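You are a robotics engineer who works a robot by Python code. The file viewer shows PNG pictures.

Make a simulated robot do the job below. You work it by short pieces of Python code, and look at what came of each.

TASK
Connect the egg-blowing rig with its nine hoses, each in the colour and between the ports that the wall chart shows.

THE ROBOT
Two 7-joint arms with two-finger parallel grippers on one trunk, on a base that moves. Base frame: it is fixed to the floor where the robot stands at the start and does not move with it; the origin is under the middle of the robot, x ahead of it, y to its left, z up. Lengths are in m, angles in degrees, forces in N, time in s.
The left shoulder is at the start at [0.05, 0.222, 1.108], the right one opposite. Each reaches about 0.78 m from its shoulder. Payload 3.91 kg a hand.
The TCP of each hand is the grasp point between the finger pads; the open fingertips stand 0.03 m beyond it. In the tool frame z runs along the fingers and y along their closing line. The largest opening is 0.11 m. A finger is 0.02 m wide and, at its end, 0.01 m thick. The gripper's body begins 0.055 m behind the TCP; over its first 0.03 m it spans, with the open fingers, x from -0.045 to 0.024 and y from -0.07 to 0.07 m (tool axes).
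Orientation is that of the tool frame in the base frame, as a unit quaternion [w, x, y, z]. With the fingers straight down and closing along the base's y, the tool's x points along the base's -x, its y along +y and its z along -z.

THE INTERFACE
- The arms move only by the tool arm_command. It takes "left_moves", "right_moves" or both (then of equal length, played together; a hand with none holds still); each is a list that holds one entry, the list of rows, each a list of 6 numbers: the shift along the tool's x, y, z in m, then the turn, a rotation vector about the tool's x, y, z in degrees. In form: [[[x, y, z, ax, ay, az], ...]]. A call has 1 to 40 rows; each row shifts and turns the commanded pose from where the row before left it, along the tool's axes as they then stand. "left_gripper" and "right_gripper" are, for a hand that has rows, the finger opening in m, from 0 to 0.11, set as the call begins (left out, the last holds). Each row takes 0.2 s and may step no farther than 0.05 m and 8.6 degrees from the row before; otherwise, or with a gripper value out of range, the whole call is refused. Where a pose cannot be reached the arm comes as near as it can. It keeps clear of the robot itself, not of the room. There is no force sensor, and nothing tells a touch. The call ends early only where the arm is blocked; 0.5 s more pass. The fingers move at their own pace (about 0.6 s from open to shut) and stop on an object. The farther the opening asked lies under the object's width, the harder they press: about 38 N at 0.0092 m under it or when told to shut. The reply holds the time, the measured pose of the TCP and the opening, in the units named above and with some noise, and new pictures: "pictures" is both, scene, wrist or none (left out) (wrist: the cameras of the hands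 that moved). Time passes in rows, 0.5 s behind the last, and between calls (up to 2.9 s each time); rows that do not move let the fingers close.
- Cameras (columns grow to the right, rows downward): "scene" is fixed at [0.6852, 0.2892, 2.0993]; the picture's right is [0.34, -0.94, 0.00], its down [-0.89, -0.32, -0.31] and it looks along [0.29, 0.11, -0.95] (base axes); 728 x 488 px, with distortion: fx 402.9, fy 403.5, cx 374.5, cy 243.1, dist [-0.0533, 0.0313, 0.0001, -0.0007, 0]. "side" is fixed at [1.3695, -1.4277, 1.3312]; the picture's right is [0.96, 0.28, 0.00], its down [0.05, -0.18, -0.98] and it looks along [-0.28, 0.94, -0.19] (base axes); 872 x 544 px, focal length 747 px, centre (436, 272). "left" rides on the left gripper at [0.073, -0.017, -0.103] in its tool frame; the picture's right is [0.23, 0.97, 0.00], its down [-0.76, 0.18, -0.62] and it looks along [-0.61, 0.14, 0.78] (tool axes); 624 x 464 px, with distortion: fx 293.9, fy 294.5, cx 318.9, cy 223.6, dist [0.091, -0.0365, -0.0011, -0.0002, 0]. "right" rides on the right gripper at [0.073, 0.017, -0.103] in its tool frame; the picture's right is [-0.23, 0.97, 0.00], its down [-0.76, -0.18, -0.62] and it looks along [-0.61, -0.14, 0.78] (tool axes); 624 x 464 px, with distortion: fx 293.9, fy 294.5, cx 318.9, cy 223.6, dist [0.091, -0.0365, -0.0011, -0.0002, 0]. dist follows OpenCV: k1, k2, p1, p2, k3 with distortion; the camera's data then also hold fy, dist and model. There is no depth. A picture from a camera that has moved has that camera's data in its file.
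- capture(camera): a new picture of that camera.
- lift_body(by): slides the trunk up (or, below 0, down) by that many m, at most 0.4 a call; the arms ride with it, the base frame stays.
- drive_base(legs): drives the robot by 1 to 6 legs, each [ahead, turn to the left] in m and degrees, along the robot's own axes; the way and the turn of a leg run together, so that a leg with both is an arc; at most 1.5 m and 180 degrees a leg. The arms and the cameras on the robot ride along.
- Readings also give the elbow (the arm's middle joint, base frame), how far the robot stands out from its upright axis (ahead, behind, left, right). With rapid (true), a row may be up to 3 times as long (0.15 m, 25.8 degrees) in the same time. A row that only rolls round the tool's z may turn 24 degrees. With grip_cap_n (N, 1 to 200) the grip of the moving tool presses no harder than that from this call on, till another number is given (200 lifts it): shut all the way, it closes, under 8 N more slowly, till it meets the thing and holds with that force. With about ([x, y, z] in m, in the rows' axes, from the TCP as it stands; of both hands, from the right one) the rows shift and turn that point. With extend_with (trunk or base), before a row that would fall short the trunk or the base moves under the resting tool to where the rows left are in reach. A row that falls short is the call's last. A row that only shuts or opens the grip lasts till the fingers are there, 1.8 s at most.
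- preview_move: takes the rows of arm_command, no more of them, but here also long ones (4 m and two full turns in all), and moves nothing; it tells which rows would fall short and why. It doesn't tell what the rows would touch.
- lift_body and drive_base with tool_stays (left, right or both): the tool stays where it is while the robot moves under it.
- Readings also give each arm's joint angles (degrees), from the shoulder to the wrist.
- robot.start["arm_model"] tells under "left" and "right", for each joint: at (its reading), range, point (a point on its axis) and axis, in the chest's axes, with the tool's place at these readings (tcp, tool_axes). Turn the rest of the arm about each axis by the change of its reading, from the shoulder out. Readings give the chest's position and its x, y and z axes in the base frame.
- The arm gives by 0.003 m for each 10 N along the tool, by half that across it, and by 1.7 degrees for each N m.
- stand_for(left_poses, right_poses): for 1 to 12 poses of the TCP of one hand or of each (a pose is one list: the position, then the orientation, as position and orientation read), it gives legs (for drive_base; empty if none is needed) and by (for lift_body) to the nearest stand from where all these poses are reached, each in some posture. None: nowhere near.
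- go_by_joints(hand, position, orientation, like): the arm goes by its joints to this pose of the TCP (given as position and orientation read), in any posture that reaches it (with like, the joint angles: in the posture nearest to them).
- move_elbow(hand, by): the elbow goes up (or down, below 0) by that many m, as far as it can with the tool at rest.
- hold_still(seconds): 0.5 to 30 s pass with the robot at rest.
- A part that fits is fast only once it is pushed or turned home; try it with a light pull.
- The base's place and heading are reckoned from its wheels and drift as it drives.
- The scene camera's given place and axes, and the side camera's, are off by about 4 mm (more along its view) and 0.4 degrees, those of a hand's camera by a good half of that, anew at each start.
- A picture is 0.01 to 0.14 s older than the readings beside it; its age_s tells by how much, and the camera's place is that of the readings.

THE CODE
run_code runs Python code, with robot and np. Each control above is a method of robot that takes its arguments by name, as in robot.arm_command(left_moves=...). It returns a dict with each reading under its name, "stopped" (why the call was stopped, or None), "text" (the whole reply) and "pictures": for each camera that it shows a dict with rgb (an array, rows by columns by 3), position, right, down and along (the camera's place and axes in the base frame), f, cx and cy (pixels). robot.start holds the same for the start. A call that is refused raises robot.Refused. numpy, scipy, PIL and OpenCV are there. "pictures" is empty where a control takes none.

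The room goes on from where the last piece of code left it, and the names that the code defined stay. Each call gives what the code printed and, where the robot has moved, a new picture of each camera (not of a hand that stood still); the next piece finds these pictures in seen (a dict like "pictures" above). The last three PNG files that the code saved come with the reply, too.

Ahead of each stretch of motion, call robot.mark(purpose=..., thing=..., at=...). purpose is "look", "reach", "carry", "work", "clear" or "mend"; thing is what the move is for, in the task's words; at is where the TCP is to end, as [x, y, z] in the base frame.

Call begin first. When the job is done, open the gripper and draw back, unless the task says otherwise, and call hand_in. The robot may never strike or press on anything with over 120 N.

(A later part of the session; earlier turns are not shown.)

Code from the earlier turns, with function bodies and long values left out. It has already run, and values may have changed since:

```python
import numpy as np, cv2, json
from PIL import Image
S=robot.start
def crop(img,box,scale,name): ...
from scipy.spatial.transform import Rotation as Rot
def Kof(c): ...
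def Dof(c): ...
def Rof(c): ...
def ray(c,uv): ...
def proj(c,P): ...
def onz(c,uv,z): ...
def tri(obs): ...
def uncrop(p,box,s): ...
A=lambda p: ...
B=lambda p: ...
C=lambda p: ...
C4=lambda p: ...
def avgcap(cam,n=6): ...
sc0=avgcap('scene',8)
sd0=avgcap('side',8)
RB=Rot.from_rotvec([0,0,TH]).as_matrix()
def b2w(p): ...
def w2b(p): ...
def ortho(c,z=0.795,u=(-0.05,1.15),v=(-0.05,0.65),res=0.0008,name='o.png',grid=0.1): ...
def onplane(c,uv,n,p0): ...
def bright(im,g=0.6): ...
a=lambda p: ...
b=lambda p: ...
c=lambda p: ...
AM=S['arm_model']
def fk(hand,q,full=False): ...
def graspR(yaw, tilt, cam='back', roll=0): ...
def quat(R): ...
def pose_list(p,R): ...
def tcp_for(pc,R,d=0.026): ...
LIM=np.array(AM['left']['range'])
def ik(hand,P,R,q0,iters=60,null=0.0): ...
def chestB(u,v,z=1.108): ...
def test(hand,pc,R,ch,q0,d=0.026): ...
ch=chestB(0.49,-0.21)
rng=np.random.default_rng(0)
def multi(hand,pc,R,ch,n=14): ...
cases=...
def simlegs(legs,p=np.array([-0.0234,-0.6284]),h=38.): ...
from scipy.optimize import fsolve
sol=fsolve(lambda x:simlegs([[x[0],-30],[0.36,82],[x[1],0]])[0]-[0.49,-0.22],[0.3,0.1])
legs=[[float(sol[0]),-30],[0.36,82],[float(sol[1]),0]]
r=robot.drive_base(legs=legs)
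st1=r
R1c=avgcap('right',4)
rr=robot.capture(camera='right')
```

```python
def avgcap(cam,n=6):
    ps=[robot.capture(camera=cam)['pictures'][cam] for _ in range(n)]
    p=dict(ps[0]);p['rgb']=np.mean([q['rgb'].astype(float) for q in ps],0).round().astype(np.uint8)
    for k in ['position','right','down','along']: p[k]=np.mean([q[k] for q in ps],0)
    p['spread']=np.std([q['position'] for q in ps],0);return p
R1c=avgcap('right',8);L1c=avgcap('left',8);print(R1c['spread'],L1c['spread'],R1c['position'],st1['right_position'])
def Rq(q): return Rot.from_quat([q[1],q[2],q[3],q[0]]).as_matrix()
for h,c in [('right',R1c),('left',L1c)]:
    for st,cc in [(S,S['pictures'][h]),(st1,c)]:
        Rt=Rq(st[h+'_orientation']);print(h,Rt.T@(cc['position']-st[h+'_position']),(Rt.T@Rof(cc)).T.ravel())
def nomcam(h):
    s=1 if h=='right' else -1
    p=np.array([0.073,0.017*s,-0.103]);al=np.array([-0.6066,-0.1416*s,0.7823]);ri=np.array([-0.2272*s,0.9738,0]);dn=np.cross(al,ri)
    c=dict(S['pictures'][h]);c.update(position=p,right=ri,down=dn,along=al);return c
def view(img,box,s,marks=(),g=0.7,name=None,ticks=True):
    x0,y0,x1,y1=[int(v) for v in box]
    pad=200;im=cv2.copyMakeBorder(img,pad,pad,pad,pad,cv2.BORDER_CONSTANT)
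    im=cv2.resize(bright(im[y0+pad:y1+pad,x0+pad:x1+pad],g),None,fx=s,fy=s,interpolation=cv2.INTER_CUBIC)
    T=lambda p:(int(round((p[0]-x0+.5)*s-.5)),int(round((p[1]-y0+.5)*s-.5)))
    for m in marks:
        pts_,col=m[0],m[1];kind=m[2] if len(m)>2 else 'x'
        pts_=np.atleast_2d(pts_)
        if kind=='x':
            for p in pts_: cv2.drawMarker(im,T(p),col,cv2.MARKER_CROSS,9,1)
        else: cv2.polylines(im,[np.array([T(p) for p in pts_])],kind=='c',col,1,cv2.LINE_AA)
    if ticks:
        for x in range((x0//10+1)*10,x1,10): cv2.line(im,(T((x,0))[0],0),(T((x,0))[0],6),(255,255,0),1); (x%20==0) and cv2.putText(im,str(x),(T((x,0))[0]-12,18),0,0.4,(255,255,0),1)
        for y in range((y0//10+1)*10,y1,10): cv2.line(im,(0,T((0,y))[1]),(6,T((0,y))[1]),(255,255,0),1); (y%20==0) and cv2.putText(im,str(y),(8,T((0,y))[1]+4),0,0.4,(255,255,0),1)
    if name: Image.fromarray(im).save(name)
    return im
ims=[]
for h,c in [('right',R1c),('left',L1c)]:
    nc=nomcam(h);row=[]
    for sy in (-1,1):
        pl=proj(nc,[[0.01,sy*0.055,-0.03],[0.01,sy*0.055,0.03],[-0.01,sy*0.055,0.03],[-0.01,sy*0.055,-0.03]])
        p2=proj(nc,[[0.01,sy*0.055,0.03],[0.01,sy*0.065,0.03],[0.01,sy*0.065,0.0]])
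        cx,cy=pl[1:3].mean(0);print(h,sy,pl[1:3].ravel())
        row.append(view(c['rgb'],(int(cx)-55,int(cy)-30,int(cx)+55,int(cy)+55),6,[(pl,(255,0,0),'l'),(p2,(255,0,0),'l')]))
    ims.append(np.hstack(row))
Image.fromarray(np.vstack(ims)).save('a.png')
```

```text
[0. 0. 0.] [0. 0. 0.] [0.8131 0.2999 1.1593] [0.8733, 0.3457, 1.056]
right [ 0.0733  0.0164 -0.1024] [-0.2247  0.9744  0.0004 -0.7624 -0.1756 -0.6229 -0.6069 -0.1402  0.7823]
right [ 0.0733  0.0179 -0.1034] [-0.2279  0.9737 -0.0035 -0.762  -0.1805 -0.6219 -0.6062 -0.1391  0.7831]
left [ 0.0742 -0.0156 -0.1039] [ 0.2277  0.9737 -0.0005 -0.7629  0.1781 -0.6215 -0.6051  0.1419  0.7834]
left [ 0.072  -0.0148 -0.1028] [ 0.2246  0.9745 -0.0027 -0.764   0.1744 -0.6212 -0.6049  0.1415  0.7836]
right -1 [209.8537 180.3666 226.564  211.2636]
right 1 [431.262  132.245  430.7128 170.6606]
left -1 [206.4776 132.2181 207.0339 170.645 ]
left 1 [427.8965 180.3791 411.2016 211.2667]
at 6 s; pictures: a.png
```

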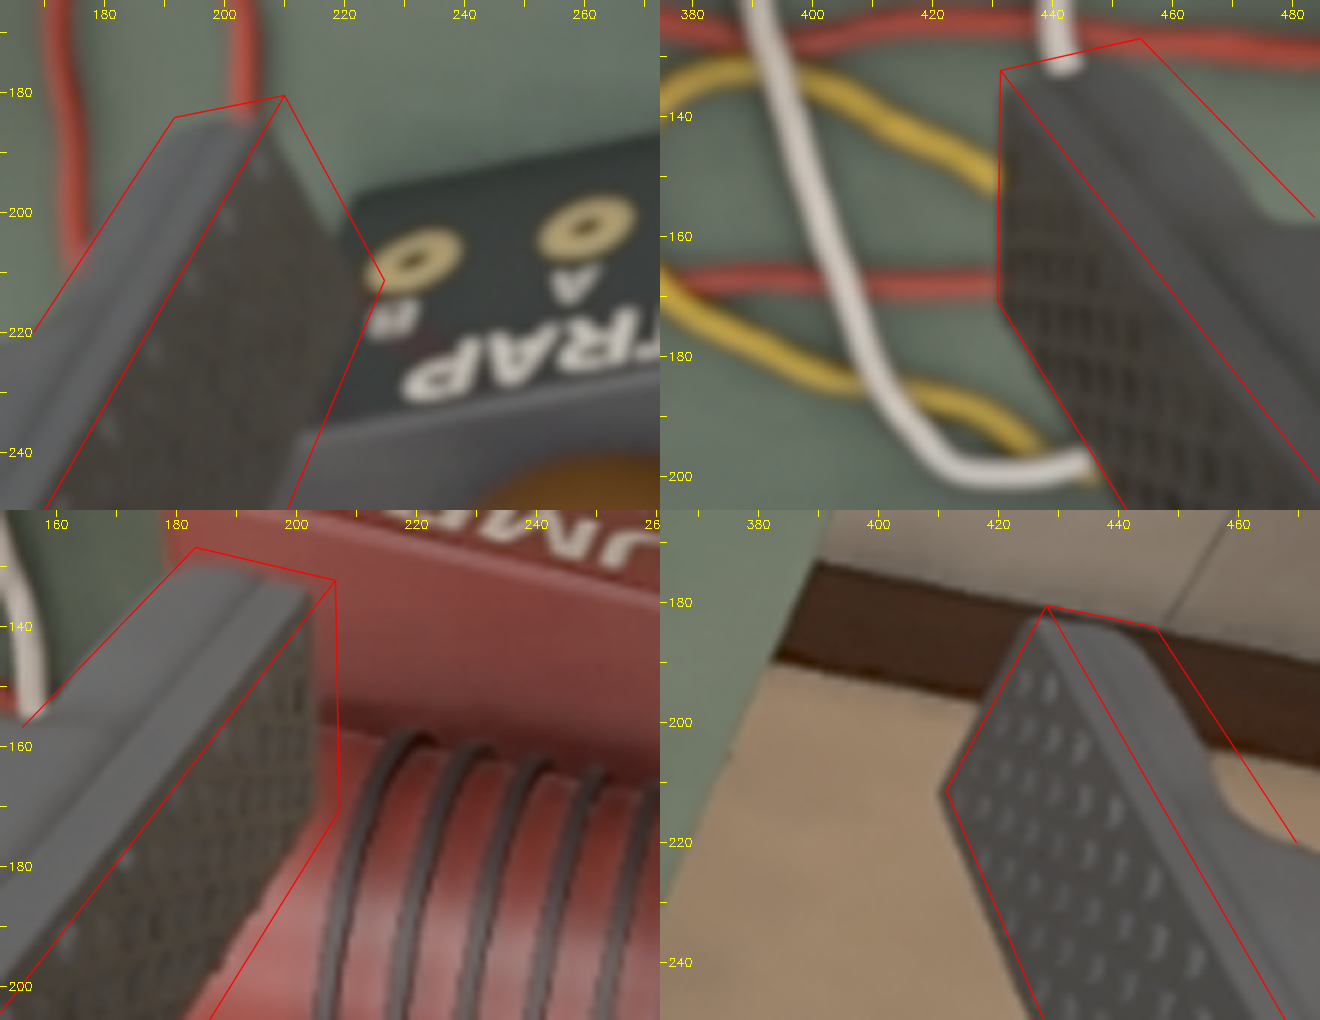

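```python
for a_,b_ in [(S['pictures']['right'],S['pictures']['left']),(R1c,L1c),(seen['right'],seen['left'])]:
    print(Rof(a_).T@(b_['position']-a_['position']),np.degrees(Rot.from_matrix(Rof(a_).T@Rof(b_)).as_rotvec()),a_['position'][2],b_['position'][2])
p=robot.preview_move(right_moves=[[[0,0,0,0,0,0]]]);print(p['text'])
# automatic port finder: fit of ring image on the face plane
def bcam(c):
    d=dict(c);d['position']=w2b(c['position'])
    for k in ['right','down','along']: d[k]=np.asarray(c[k])@RB
    return d
def findring(c,P,nrm,rad=12,show=False):
    uv=proj(c,P)[0];img=c['rgb'].astype(float)
    x0,y0=int(uv[0])-rad,int(uv[1])-rad;w=img[y0:y0+2*rad+1,x0:x0+2*rad+1]
    s=np.minimum(w[...,0],w[...,1]*1.25)-w[...,2]
    from scipy import ndimage as ni
    m=s>0.5*np.percentile(s,97)+0.5*np.percentile(s,30)
    lab,n=ni.label(ni.binary_fill_holes(m))
    cs=ni.center_of_mass(lab>0,lab,range(1,n+1));ar=ni.sum(lab>0,lab,range(1,n+1))
    i=np.argmin([np.hypot(a-rad,b-rad)+(100 if A_<0.3*max(ar) else 0) for (a,b),A_ in zip(cs,ar)])
    return np.array([x0+cs[i][1],y0+cs[i][0]]),ar[i]
ports0={'P1':(0.160,0.171),'P2':(0.220,0.171),'T1':(0.516,0.312),'T2':(0.558,0.312),'T3':(0.600,0.312),'M1':(0.299,0.420),'M2':(0.341,0.424),'M3':(0.383,0.428),'M4':(0.425,0.432),
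'B1':(0.6726,0.450),'B2':(0.7138,0.450),'B3':(0.7555,0.450),'K1':(0.823,0.451),'K2':(0.8645,0.451),'K3':(0.906,0.451)}
ims=[]
for c,names,rad,box,s in [(bcam(sd0),['P1','P2','T1','T2','T3','M1','M2','B1','B2','B3','K1','K2'],7,(370,280,670,370),5),(bcam(R1c),['T1','T2','T3','M2','M3','M4','B2'],14,(180,170,480,300),5),(bcam(L1c),['P1','P2'],18,(100,70,400,140),5)]:
    f=[findring(c,[*ports0[n],0.8325],None,rad)[0] for n in names]
    ims.append(view(c['rgb'],box,s,[(f,(255,0,0)),(proj(c,[[*ports0[n],0.8325] for n in names]),(0,255,255))]))
    print({n:tuple(x.round(1)) for n,x in zip(names,f)})
Image.fromarray(np.vstack(ims)).save('a.png')
```

```text
[ 0.2695 -0.0949 -0.0836] [ -0.0149  16.3797 -20.53  ] 1.1597 1.1659
[ 0.2688 -0.0939 -0.0813] [  0.0808  16.2998 -20.4487] 1.1593 1.1647
[ 0.2688 -0.0939 -0.0813] [  0.0808  16.2998 -20.4487] 1.1593 1.1647
every row is in reach
{'P1': (np.float64(379.5), np.float64(308.5)), 'P2': (np.float64(390.6), np.float64(312.4)), 'T1': (np.float64(500.7), np.float64(328.2)), 'T2': (np.float64(511.4), np.float64(331.5)), 'T3': (np.float64(522.7), np.float64(335.3)), 'M1': (np.float64(478.9), np.float64(306.1)), 'M2': (np.float64(489.0), np.float64(308.6)), 'B1': (np.float64(583.5), np.float64(332.8)), 'B2': (np.float64(596.1), np.float64(336.5)), 'B3': (np.float64(609.2), np.float64(340.4)), 'K1': (np.float64(631.4), np.float64(346.9)), 'K2': (np.float64(645.8), np.float64(351.1))}
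{'T1': (np.float64(289.6), np.float64(197.0)), 'T2': (np.float64(260.2), np.float64(202.6)), 'T3': (np.float64(231.4), np.float64(208.3)), 'M2': (np.float64(427.7), np.float64(234.9)), 'M3': (np.float64(399.0), np.float64(241.5)), 'M4': (np.float64(371.6), np.float64(248.1)), 'B2': (np.float64(202.0), np.float64(285.6))}
{'P1': (np.float64(282.2), np.float64(117.5)), 'P2': (np.float64(228.3), np.float64(104.2))}
at 6 s; pictures: scene, side, a.png
```

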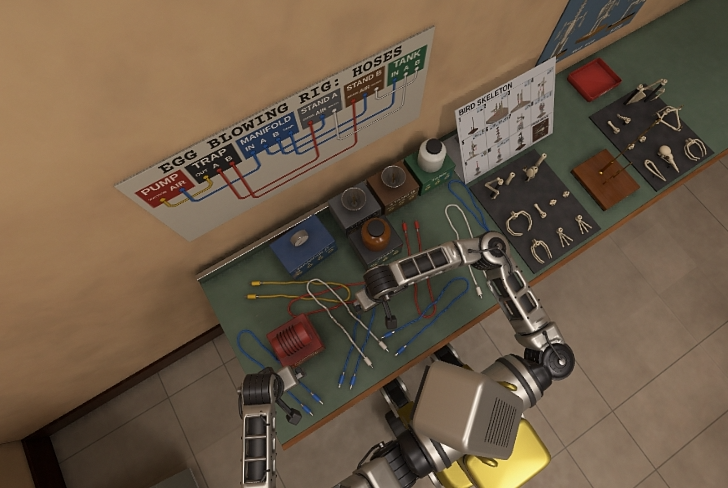

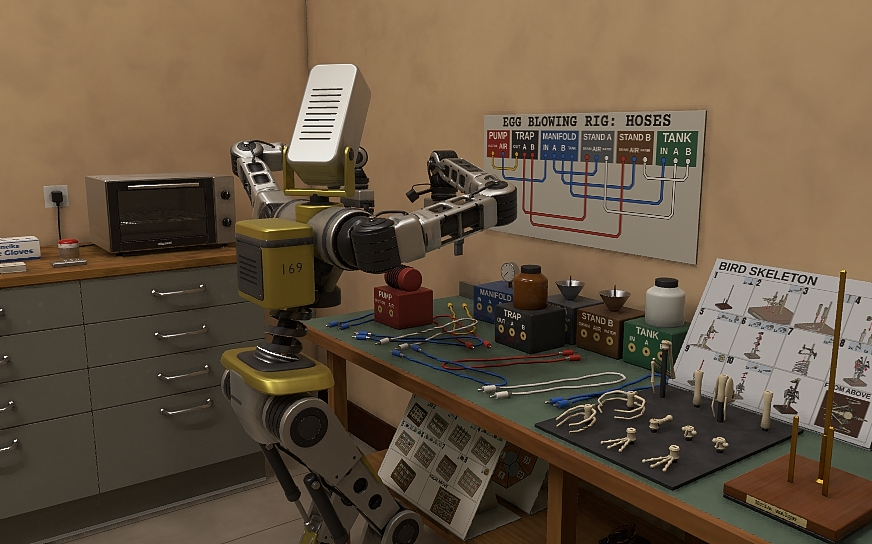

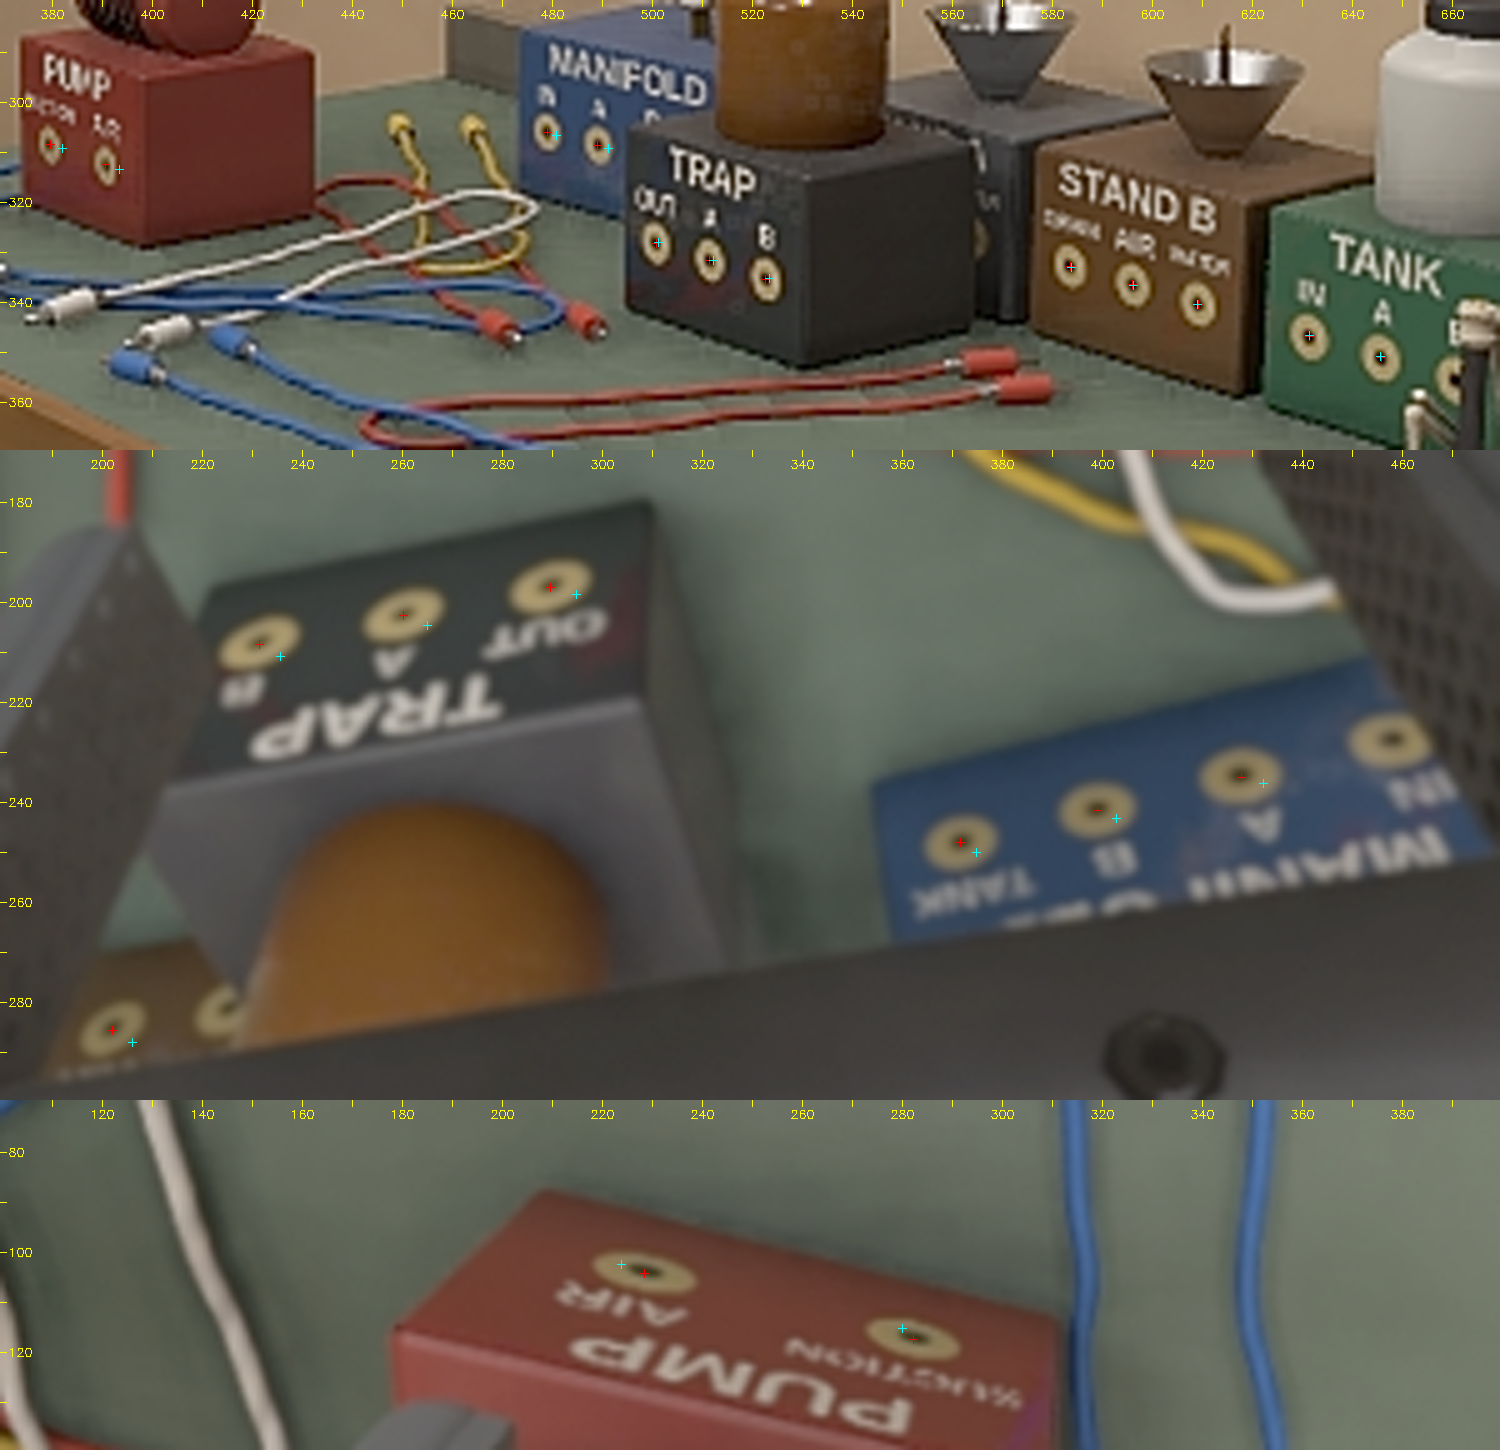

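```python
from scipy.optimize import least_squares
from scipy import ndimage as ni
ch=chestB(0.4886,-0.2201)
def scan(h,pc,yaw,tilt=25,roll=0,cam='back'):
    R=graspR(yaw,tilt,cam,roll);p=tcp_for(pc,R);P=ch[1].T@(p-ch[0]);Rc=ch[1].T@R
    res=[]
    for j3 in (-60,-80,-100,-120):
        best=None
        for j7 in (-120,0,120):
            q,e=ik(h,P,Rc,[80,30,j3,90,90,-70,j7],80)
            if e<1e-3 and q[5]<0: best=q;break
        if best is not None: res.append(best.round().astype(int).tolist()+[round(fk(h,best,True)[3][3][2],2)])
    return res
for h,n,pc,yaw in [('left','B3a',[0.44,0.105,0.798],177),('left','ManA',[0.343,0.41,0.832],95),('left','B1a',[0.11,0.047,0.798],-72),('left','B2a',[0.245,0.066,0.798],220),('left','Y1',[0.125,0.447,0.798],148),('left','P1',[0.16,0.158,0.832],90),('left','T1',[0.52,0.255,0.832],90),
  ('right','B2b',[0.272,0.042,0.798],220),('right','R1.1',[0.514,0.27,0.798],-20),('right','R1.2',[0.505,0.222,0.798],-15),('right','W1a',[0.343,0.07,0.798],-86),('right','B4',[0.905,0.13,0.798],-110),('right','W2a',[0.77,0.065,0.798],-103),('right','M4',[0.426,0.42,0.832],95)]:
    print(h,n,scan(h,pc,yaw))
```

```text
left B3a []
left ManA [[58, 16, -47, 70, 32, -86, 39, np.float64(-0.14)], [68, 22, -68, 70, 48, -78, 49, np.float64(-0.1)], [86, 24, -99, 70, 69, -64, 58, np.float64(-0.02)], [92, 23, -110, 70, 76, -58, 60, np.float64(0.0)]]
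left B1a [[53, 83, -72, 109, 97, -92, -137, np.float64(-0.03)], [68, 83, -89, 109, 98, -90, -137, np.float64(-0.02)], [83, 83, -105, 109, 99, -88, -138, np.float64(-0.01)], [98, 82, -121, 109, 101, -86, -138, np.float64(-0.0)]]
left B2a [[66, 51, -86, 122, 78, -108, -157, np.float64(-0.08)], [77, 50, -99, 122, 82, -101, -156, np.float64(-0.05)], [88, 48, -112, 122, 86, -94, -155, np.float64(-0.02)], [98, 45, -123, 122, 91, -86, -155, np.float64(0.02)]]
left Y1 [[76, 16, -72, 20, 49, -71, 67, np.float64(-0.07)], [78, 16, -85, 20, 61, -69, 69, np.float64(-0.06)], [80, 16, -99, 20, 73, -67, 70, np.float64(-0.05)], [82, 16, -112, 20, 86, -64, 70, np.float64(-0.05)]]
left P1 [[35, 87, -53, 133, 56, -62, 53, np.float64(-0.02)], [56, 87, -74, 133, 56, -61, 54, np.float64(-0.01)], [74, 88, -93, 133, 56, -61, 54, np.float64(-0.01)], [100, 87, -119, 133, 56, -60, 55, np.float64(-0.0)]]
left T1 [[44, -1, -54, 95, 15, -106, 57, np.float64(-0.2)], [57, 6, -68, 95, 32, -101, 70, np.float64(-0.16)], [71, 10, -84, 95, 47, -91, 83, np.float64(-0.09)], [93, 7, -108, 95, 65, -72, 95, np.float64(0.01)]]
right B2b [[63, -12, -86, 81, 78, -75, -41, np.float64(-0.13)], [68, -12, -91, 81, 84, -70, -40, np.float64(-0.11)], [74, -12, -97, 81, 91, -64, -40, np.float64(-0.08)], [80, -13, -103, 81, 98, -58, -40, np.float64(-0.05)]]
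right R1.1 [[78, -10, -93, 42, 75, -104, 162, np.float64(-0.06)], [72, -10, -79, 42, 59, -110, 160, np.float64(-0.09)], [79, -10, -96, 42, 78, -103, 163, np.float64(-0.06)], [86, -12, -114, 42, 97, -96, 163, np.float64(-0.03)]]
right R1.2 [[70, -4, -82, 62, 64, -113, 169, np.float64(-0.1)], [70, -4, -82, 62, 64, -113, 169, np.float64(-0.1)]]
right W1a [[70, -14, -89, 66, 95, -93, -103, np.float64(-0.09)], [74, -14, -93, 66, 99, -90, -103, np.float64(-0.08)], [77, -15, -97, 66, 104, -87, -104, np.float64(-0.07)], [80, -15, -102, 66, 109, -84, -105, np.float64(-0.05)]]
right B4 [[59, 70, -71, 84, 94, -100, -147, np.float64(-0.06)], [72, 71, -87, 84, 99, -96, -147, np.float64(-0.04)], [83, 70, -103, 84, 103, -92, -148, np.float64(-0.02)], [95, 69, -118, 84, 108, -87, -149, np.float64(0.0)]]
right W2a [[58, 68, -75, 114, 94, -94, -122, np.float64(-0.06)], [71, 69, -90, 114, 97, -90, -123, np.float64(-0.04)], [83, 68, -104, 114, 100, -85, -123, np.float64(-0.02)], [95, 66, -119, 114, 104, -80, -125, np.float64(0.0)]]
right M4 [[71, -18, -51, 30, 28, -73, 36, np.float64(-0.08)], [75, -15, -71, 30, 47, -69, 41, np.float64(-0.06)], [82, -14, -93, 30, 69, -64, 44, np.float64(-0.04)], [88, -16, -117, 30, 95, -57, 45, np.float64(-0.02)]]
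at 6 s; pictures: none, as the robot has not moved
```

```python
def score(img,col):
    f=img.astype(float);R_,G_,B_=f[...,0],f[...,1],f[...,2]
    if col=='b': return B_-0.5*(R_+G_)
    if col=='r': return R_-G_
    if col=='y': return R_-B_
    return np.minimum(R_,G_*1.05)
def cyl(c,P,d,a,b,r,n=16):
    d=np.array(d,float);e1=np.cross(d,[0,0,1.]);e1/=np.linalg.norm(e1);e2=np.cross(d,e1)
    t=np.linspace(0,2*np.pi,n,endpoint=False);ring=r*(np.outer(np.cos(t),e1)+np.outer(np.sin(t),e2))
    uv=proj(c,np.vstack([P+a*d+ring,P+b*d+ring]));return cv2.convexHull(uv.astype(np.float32))[:,0]
def dirv(yaw,pitch=0): y,p=np.radians([yaw,pitch]);return np.array([np.cos(y)*np.cos(p),np.sin(y)*np.cos(p),np.sin(p)])
def blob(c,P,col,rad):
    uv=proj(c,P)[0];k=4
    x0,y0=int(uv[0])-rad,int(uv[1])-rad
    w=cv2.resize(score(c['rgb'][y0:y0+2*rad+1,x0:x0+2*rad+1],col),None,fx=k,fy=k,interpolation=cv2.INTER_CUBIC)
    m=(w>0.5*np.percentile(w,97)+0.5*np.percentile(w,40)).astype(np.uint8)
    px=c['f']/np.linalg.norm(P-c['position'])*k;ks=int(0.010*px)|1
    m=cv2.morphologyEx(m,cv2.MORPH_OPEN,cv2.getStructuringElement(cv2.MORPH_ELLIPSE,(ks,ks)))
    lab,n=ni.label(m)
    if n==0: return None
    cs=np.array(ni.center_of_mass(m,lab,range(1,n+1)))[:,::-1];cs=(cs+.5)/k-.5+[x0,y0]
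    return cs[np.argmin(np.linalg.norm(cs-uv,axis=1))]
plugs0={'B1a':(0.110,0.048,-72),'B1b':(0.153,0.060,-73),'B2a':(0.246,0.066,220),'B2b':(0.271,0.042,220),'W1a':(0.343,0.069,-86),'W1b':(0.409,0.087,-78),'B3a':(0.439,0.106,175),'B3b':(0.447,0.042,188),
'R1a':(0.514,0.271,-20),'R1b':(0.505,0.224,-15),'R2a':(0.686,0.384,68),'R2b':(0.725,0.367,65),'W2a':(0.770,0.065,-103),'W2b':(0.814,0.061,-102),'B4a':(0.904,0.129,-112),'B4b':(0.925,0.121,-85),'Ya':(0.125,0.446,148),'Yb':(0.157,0.477,147)}
VIEWS={'sc0':('scene',bcam(sc0)),'sd0':('side',bcam(sd0)),'R1':('right',bcam(R1c)),'L1':('left',bcam(L1c))}
OBS=[]
def addplug(vn,names,rad,sig):
    c=VIEWS[vn][1];f=[]
    for n in names:
        uv=blob(c,np.array([*plugs0[n][:2],0.798]),n[0].lower(),rad)
        if uv is not None: OBS.append((vn,n,uv,sig));f.append(uv)
    return f
f1=addplug('sc0',[n for n in plugs0 if n[:2]!='B4'],8,0.4)
f2=addplug('sd0',['B1a','B1b','W1a','W1b','B3a','B3b','R1a','R1b','R2a','R2b','W2a','W2b','Ya','Yb'],10,0.6)
f3=addplug('R1',['R1a','R1b','Ya'],22,0.6)
for vn,names,rad in [('sd0',['P1','P2','T1','T2','T3','M1','M2','B1','B2','B3','K1','K2'],7),('R1',['T1','T2','T3','M2','M3','M4','B2'],14),('L1',['P1','P2'],18)]:
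    c=VIEWS[vn][1]
    for n in names: OBS.append((vn,n,findring(c,[*ports0[n],0.8325],None,rad)[0],0.3))
for n,p in {'T1':(797,950),'T2':(873,905),'T3':(951,858),'B1':(920,555),'B2':(990,513),'B3':(1060,472),'K1':(1173,408),'K2':(1241,368),'K3':(1308,327),'M1':(272,1002),'M2':(348,951),'M3':(422,899),'M4':(494,848)}.items():
    OBS.append(('sc0',n,np.array(C(p)),0.5))
TOBS={'right':[((-0.01,-0.055,0.03),(222.8,213.5),0.6),((-0.01,0.055,0.03),(430.7,170.7),0.6),((0.01,-0.055,0.03),(206.3,183.0),1.2),((0.01,0.055,0.03),(431.3,133.0),1.2)],
      'left':[((-0.01,-0.055,0.03),(203.2,171.5),0.8),((-0.01,0.055,0.03),(409.8,211.8),0.6),((0.01,-0.055,0.03),(202.5,133.5),1.2),((0.01,0.055,0.03),(426.2,181.5),1.2)]}
BOX0={'P':(0.19,0.171,0),'T':(0.558,0.312,0),'M':(0.362,0.426,5.5),'B':(0.714,0.45,0),'K':(0.8645,0.451,0)}
NP={'P':2,'T':3,'M':4,'B':3,'K':3,'A':3}
def adj(c,x):
    d=dict(c);R0=Rof(c);R=R0@Rot.from_rotvec(np.radians(x[3:6])).as_matrix()
    d['position']=c['position']+R0@x[:3];d['right'],d['down'],d['along']=R.T;return d
def portpos(n,bx,zp,sp=0.042,spP=0.06):
    k=n[0];s=spP if k=='P' else sp;o=(int(n[1])-(NP[k]+1)/2)*s;a=np.radians(bx[2])
    return np.array([bx[0]+o*np.cos(a),bx[1]+o*np.sin(a),zp])
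def BA(verbose=True):
    global CAL,BOX,ZP,ZPL,PLUG,SP,SPP,VN
    cams=['scene','side','right','left'];hv=[v for v in VIEWS if VIEWS[v][0] in('left','right')]
    pl=sorted({o[1] for o in OBS if o[1] in plugs0});bs=list(BOX0)
    def unpack(x):
        i=24;cal={c:x[6*k:6*k+6] for k,c in enumerate(cams)}
        vn={v:x[i+6*k:i+6*k+6] for k,v in enumerate(hv)};i+=6*len(hv)
        bx={b:x[i+3*k:i+3*k+3] for k,b in enumerate(bs)};i+=3*len(bs)
        pp={p:x[i+2*k:i+2*k+2] for k,p in enumerate(pl)};return cal,vn,bx,pp,x[-4:]
    x0=np.hstack([np.zeros(24+6*len(hv))]+[BOX0[b] for b in bs]+[plugs0[p][:2] for p in pl]+[[0.8325,0.798,0.042,0.06]])
    def res(x):
        cal,vn,bx,pp,g=unpack(x);out=[]
        for v,(cn,c) in VIEWS.items():
            ob=[o for o in OBS if o[0]==v]
            if not ob: continue
            cc=adj(c,cal[cn]+vn.get(v,0))
            P=[np.array([*pp[o[1]],g[1]]) if o[1] in pp else portpos(o[1],bx[o[1][0]+o[1][2:]],g[0],g[2],g[3]) for o in ob]
            out.append(((proj(cc,P)-[o[2] for o in ob])/np.array([[o[3]] for o in ob])).ravel())
        for h in TOBS: out.append(((proj(adj(nomcam(h),cal[h]),[o[0] for o in TOBS[h]])-[o[1] for o in TOBS[h]])/np.array([[o[2]] for o in TOBS[h]])).ravel())
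        for c in cams: out.append(cal[c]/(np.array([.007,.007,.009,.5,.5,.7]) if c in('scene','side') else np.array([.002,.002,.003,.25,.25,.25])))
        for v in hv: out.append(vn[v]/np.array([.0006]*3+[.12]*3))
        out.append([(g[2]-0.042)/0.0005]);out.append([(bx[b][2]-BOX0[b][2])/2 for b in bs])
        return np.hstack(out)
    s=least_squares(res,x0,x_scale='jac',loss='soft_l1',f_scale=2)
    CAL,VN,BOX,PLUG,g=unpack(s.x);ZP,ZPL,SP,SPP=g
    if verbose:
        cov=np.linalg.inv(s.jac.T@s.jac);print('rms',np.sqrt(np.mean(s.fun**2)),'g',g,'sd',np.sqrt(np.diag(cov))[-4:]);print(CAL);print(BOX)
    return s
s=BA();print({k:v.round(4).tolist() for k,v in PLUG.items()})
Image.fromarray(np.vstack([view(sc0['rgb'],(230,200,530,430),4,[(f1,(255,0,255))]),view(sd0['rgb'],(310,295,610,410),4,[(f2,(255,0,255))])])).save('a.png')
```

```text
rms 0.6912038467674647 g [0.8208 0.7887 0.0421 0.0599] sd [0.0019 0.0022 0.0002 0.0006]
{'scene': array([ 0.0002,  0.0015, -0.0041,  0.0892,  0.1997,  0.3872]), 'side': array([-0.0055,  0.004 ,  0.0029, -0.24  ,  0.4242,  0.2062]), 'right': array([ 0.001 , -0.0006,  0.0029,  0.1818, -0.0014, -0.0291]), 'left': array([ 0.0011, -0.0007,  0.0013, -0.0235,  0.0396,  0.0896])}
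{'P': array([ 0.1861,  0.1761, -0.9705]), 'T': array([ 0.5656,  0.3134, -0.7079]), 'M': array([0.3651, 0.4289, 4.9973]), 'B': array([ 0.7232,  0.4516, -0.3877]), 'K': array([ 0.8751,  0.4504, -0.0989])}
{'B1a': [0.1118, 0.0495], 'B1b': [0.1531, 0.0628], 'B2a': [0.2469, 0.0669], 'B2b': [0.2748, 0.0446], 'B3a': [0.4435, 0.1031], 'B3b': [0.4509, 0.0405], 'R1a': [0.5194, 0.2695], 'R1b': [0.5075, 0.2228], 'R2a': [0.6962, 0.3852], 'R2b': [0.73, 0.3634], 'W1a': [0.3446, 0.0692], 'W1b': [0.4109, 0.0848], 'W2a': [0.7757, 0.0606], 'W2b': [0.8197, 0.0565], 'Ya': [0.1288, 0.4487], 'Yb': [0.1614, 0.4808]}
at 6 s; pictures: a.png
```

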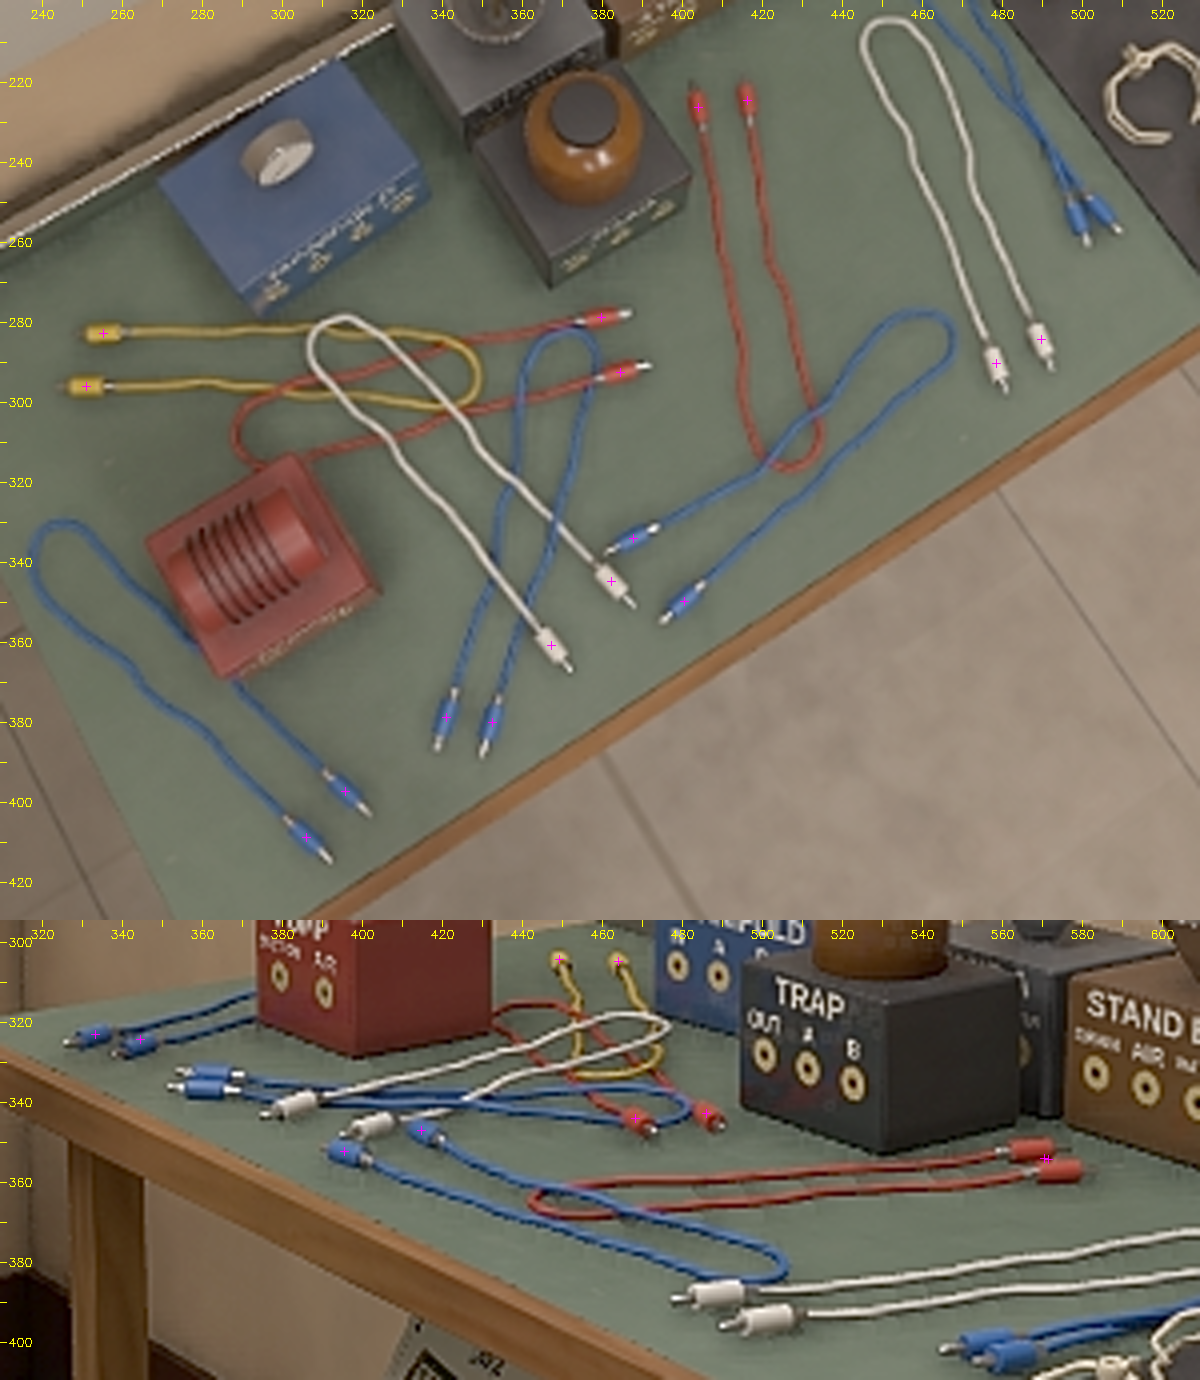

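```python
OBS=[o for o in OBS if not(o[0]=='sd0' and o[1] in('R2a','R2b'))];BA();
from scipy.interpolate import PchipInterpolator, CubicSpline
D=0.0265;TILT=22
CUR={};WP={};LAST={}
def meas(r,h): return w2b(r[h+'_position']),RB.T@Rq(r[h+'_orientation'])
def wp2pose(w):
    R=graspR(w[3],w[4],'back',w[5]);return np.array(w[:3])-R[:,2]*D,R
def pose2wp(p,R,near=90):
    g=p+R[:,2]*D
    s=least_squares(lambda a:Rot.from_matrix(graspR(a[0],a[1],'back',a[2])@R.T).as_rotvec(),[np.degrees(np.arctan2(R[0,1]*-1,R[1,1])) +180,15,0])
    best=s
    for y0 in(0,90,180,270):
        s=least_squares(lambda a:Rot.from_matrix(graspR(a[0],a[1],'back',a[2])@R.T).as_rotvec(),[y0,15,0],bounds=([-1e3,-80,-70],[1e3,100,70]))
        if s.cost<1e-10: best=s;break
    a=best.x.copy();a[0]+=360*np.round((near-a[0])/360);return np.hstack([g,a])
def plan(h,wps,vmax=0.04,wmax=8.0,ease=True,hold=0,vend=0.012):
    W=np.array([WP[h]]+[list(w) for w in wps],float)
    seg=np.maximum(np.linalg.norm(np.diff(W[:,:3],axis=0),axis=1)/vmax,np.linalg.norm(np.diff(W[:,3:],axis=0),axis=1)/wmax)+1e-3
    t=np.hstack([0,np.cumsum(seg)]);f=PchipInterpolator(t,W);tt=np.linspace(0,t[-1],400);X=f(tt)
    ps=[wp2pose(w) for w in X];P=np.array([p[0] for p in ps]);Rr=Rot.from_matrix([p[1] for p in ps])
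    dl=np.linalg.norm(np.diff(P,axis=0),axis=1);da=np.degrees((Rr[:-1].inv()*Rr[1:]).magnitude())
    L=np.hstack([0,np.cumsum(dl)]);v=np.full(len(dl),vmax)
    if ease: v=np.minimum(v,np.sqrt(vend**2+2*0.008*np.minimum(L[:-1],L[-1]-L[1:])))
    c=np.hstack([0,np.cumsum(np.maximum(dl/v,da/wmax)+1e-9)]);n=max(1,int(np.ceil(c[-1]-1e-6)))
    Ws=f(np.interp(np.linspace(0,c[-1],n+1)[1:],c,tt));return [w for w in Ws]+[Ws[-1]]*hold
def torows(h,Ws):
    p,R=CUR[h];rows=[]
    for w in Ws:
        p2,R2=wp2pose(w);rows.append([float(x) for x in np.hstack([R.T@(p2-p),np.degrees(Rot.from_matrix(R.T@R2).as_rotvec())])]);p,R=p2,R2
    return rows
def report(r,h):
    p,R=meas(r,h);e=p-CUR[h][0];a=np.degrees(Rot.from_matrix(R@CUR[h][1].T).as_rotvec())
    print(h,'t',r['time'],'G',(p+R[:,2]*D).round(4),'err mm',(e*1000).round(1),'deg',a.round(2),'w',r[h+'_gripper_width'],'q',np.round(r[h+'_joint angles']).astype(int).tolist(),'chestz',r['chest position'][2],'stop',r['stopped'])
    ex=[l for l in r['text'].split('\n') if not l.startswith(('time','left_','right_','trunk travel','robot x','stands out','chest'))]
    if ex: print('   ',ex)
def sync(r,h,a=1.0):
    p,R=meas(r,h)
    if h in CUR and a<1:
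        p=CUR[h][0]+a*(p-CUR[h][0]);R=Rot.from_rotvec(a*Rot.from_matrix(R@CUR[h][1].T).as_rotvec()).as_matrix()@CUR[h][1]
    CUR[h]=(p,R);WP[h]=pose2wp(p,R,WP[h][3] if h in WP else 90)
def run(plans,grip={},alpha=0.0,**kw):
    n=max(len(v) for v in plans.values());plans={h:list(v)+[v[-1]]*(n-len(v)) for h,v in plans.items()}
    k=int(np.ceil(n/40));idx=np.linspace(0,n,k+1).astype(int)
    for i in range(k):
        a=dict(kw)
        for h,v in plans.items():
            a[h+'_moves']=[torows(h,v[idx[i]:idx[i+1]])]
            if h in grip and i==0: a[h+'_gripper']=float(grip[h])
        r=robot.arm_command(**a)
        for h,v in plans.items(): WP[h]=np.array(v[idx[i+1]-1]);CUR[h]=wp2pose(WP[h])
        LAST['r']=r
        bad=r['stopped'] or any(np.linalg.norm(meas(r,h)[0]-CUR[h][0])>0.012 for h in plans)
        if bad or i==k-1:
            for h in plans: report(r,h)
        if bad:
            for h in plans: sync(r,h)
            raise RuntimeError('stopped or off')
    if alpha:
        for h in plans: sync(r,h,alpha)
    return r
def prev(h,Ws):
    if len(Ws)>40: Ws=Ws[::-1][::2][::-1]
    t=robot.preview_move(**{h+'_moves':[torows(h,Ws)]})['text'];print('preview',len(Ws),t);return 'every row is in reach' in t
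def mark(purpose,thing,w): robot.mark(purpose=purpose,thing=thing,at=[float(x) for x in b2w(wp2pose(w)[0])])
sync(st1,'left');sync(st1,'right');print(WP)
w=[0.37,0.085,1.0,-86,TILT,0];p,R=wp2pose(w)
q,e=ik('right',ch[1].T@(p-ch[0]),ch[1].T@R,[95,-5,-110,66,105,-95,-103]);print(q.round(),e)
mark('reach','white hose',[0.3446,0.069,0.83,-86,TILT,0])
try:
    r=robot.go_by_joints(hand='right',position=[float(x) for x in b2w(p)],orientation=[float(x) for x in quat(RB@R)],like=[float(x) for x in q])
    WP['right']=np.array(w,float);CUR['right']=(p,R);report(r,'right');sync(r,'right')
except robot.Refused as ex: print('refused',ex)
```

```text
rms 0.399552094525241 g [0.8208 0.7889 0.0421 0.0599] sd [0.0019 0.0022 0.0002 0.0006]
{'scene': array([-0.0001,  0.0014, -0.0038,  0.0809,  0.2122,  0.3764]), 'side': array([-0.0055,  0.0036,  0.0029, -0.2509,  0.4238,  0.2173]), 'right': array([ 0.001 , -0.0005,  0.0029,  0.1855, -0.0024, -0.0313]), 'left': array([ 0.0011, -0.0007,  0.0013, -0.0254,  0.0426,  0.0904])}
{'P': array([ 0.1861,  0.1761, -0.9704]), 'T': array([ 0.5656,  0.3133, -0.7052]), 'M': array([0.3651, 0.4289, 4.9975]), 'B': array([ 0.7232,  0.4515, -0.3813]), 'K': array([ 0.8751,  0.4504, -0.1024])}
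{'left': array([ 0.1283,  0.1255,  1.0355, 89.1828,  0.1033, -0.0495]), 'right': array([ 0.452 ,  0.1817,  1.0295, 89.1828,  0.0538, -0.1528])}
[104.  -8. -88.  74. 125. -98. -99.] 5.324097942058233e-05
right t 12.3 G [0.3707 0.084  1.0013] err mm [ 0.9 -1.   1.3] deg [ 0.03  0.14 -0.29] w 0.1103 q [103, -10, -87, 73, 124, -98, -99] chestz 1.1076 stop None
at 12 s; pictures: scene, right, side
```

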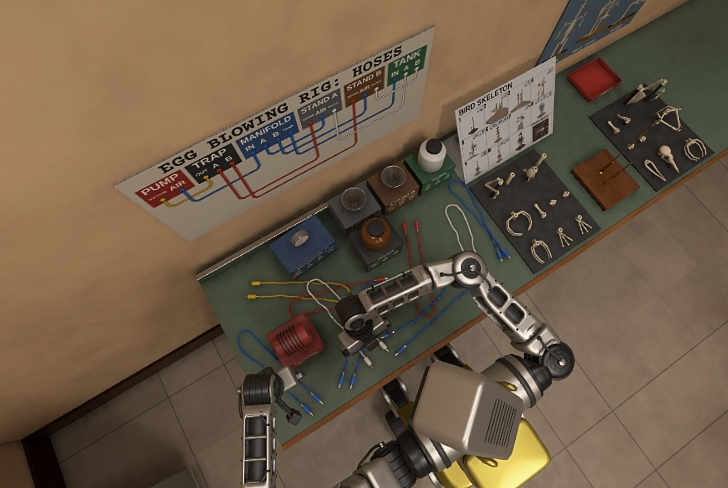

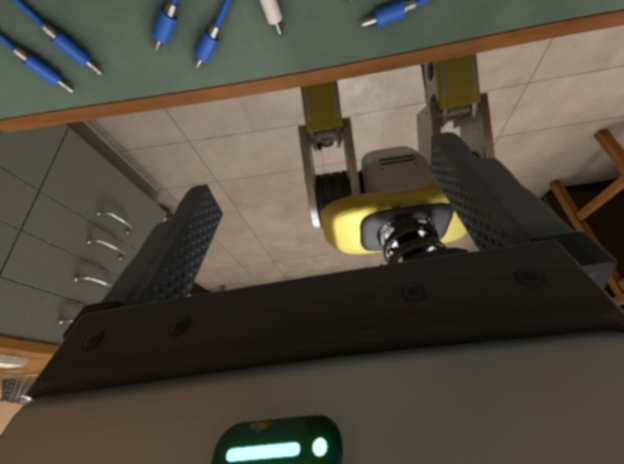

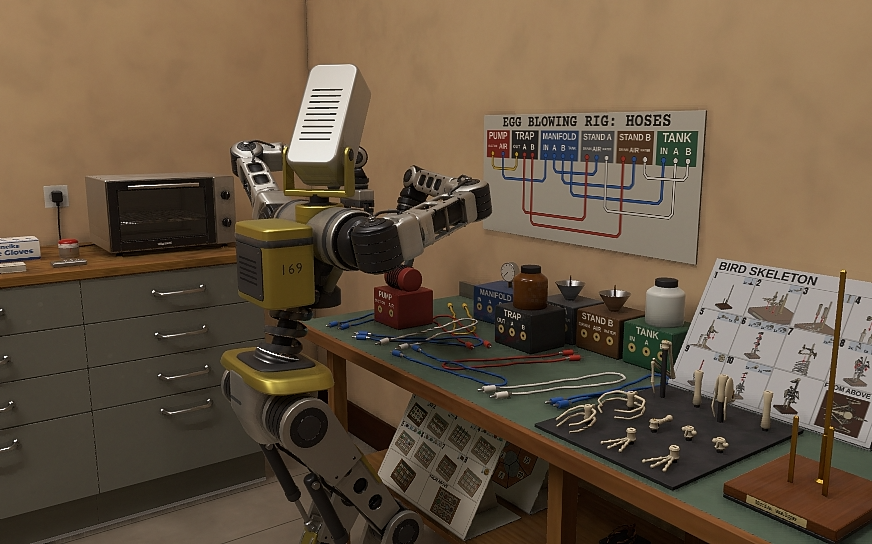

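```python
def cam(name,n=3):
    c=bcam(avgcap(name,n));return adj(c,CAL[name]),c
c,raw=cam('right');VIEWS['R2']=('right',raw)
for n in ['B1a','B1b','B2b','B3b']:
    uv=blob(c,np.array([*PLUG[n],ZPL]),'b',16) if proj(c,[*PLUG[n],ZPL])[0].min()>17 else None
    print(n,uv,proj(c,[*PLUG[n],ZPL]))
    if uv is not None: OBS.append(('R2',n,uv,1.0))
w=[0.3446,0.075,ZPL+0.04,-86,TILT,0]
r=run({'right':plan('right',[w])},{'right':0.036},alpha=0.5)
def plugmarks(c,P,d,col=(255,0,255)):
    return [(cyl(c,P,d,-PL/2,PL/2,PR),col,'c'),(cyl(c,P,d,PL/2,PL/2+PT,0.003),col,'c')]
PL=0.026;PR=0.008;PT=0.014
c,raw=cam('right');VIEWS['R3']=('right',raw)
view(c['rgb'],(180,40,480,280),4,plugmarks(c,np.array([*PLUG['W1a'],ZPL]),dirv(-86))+plugmarks(c,np.array([*PLUG['W1b'],ZPL]),dirv(-78)),name='a.png');
```

```text
B1a [42.3542 70.6622] [[43.4585 69.545 ]]
B1b [70.6779 49.9277] [[71.3542 48.4063]]
B2b [205.4614  48.4434] [[207.3464  45.7403]]
B3b None [[391.063   12.6186]]
right t 14.1 G [0.3441 0.0767 0.8264] err mm [-0.6  1.7 -2.6] deg [-0.12 -0.09  0.17] w 0.0359 q [86, -16, -102, 69, 112, -83, -104] chestz 1.1076 stop None
    ["right joints allow a turn about the tool's z of: [280.0, -70.0]"]
at 14 s; pictures: scene, right, side, a.png
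```

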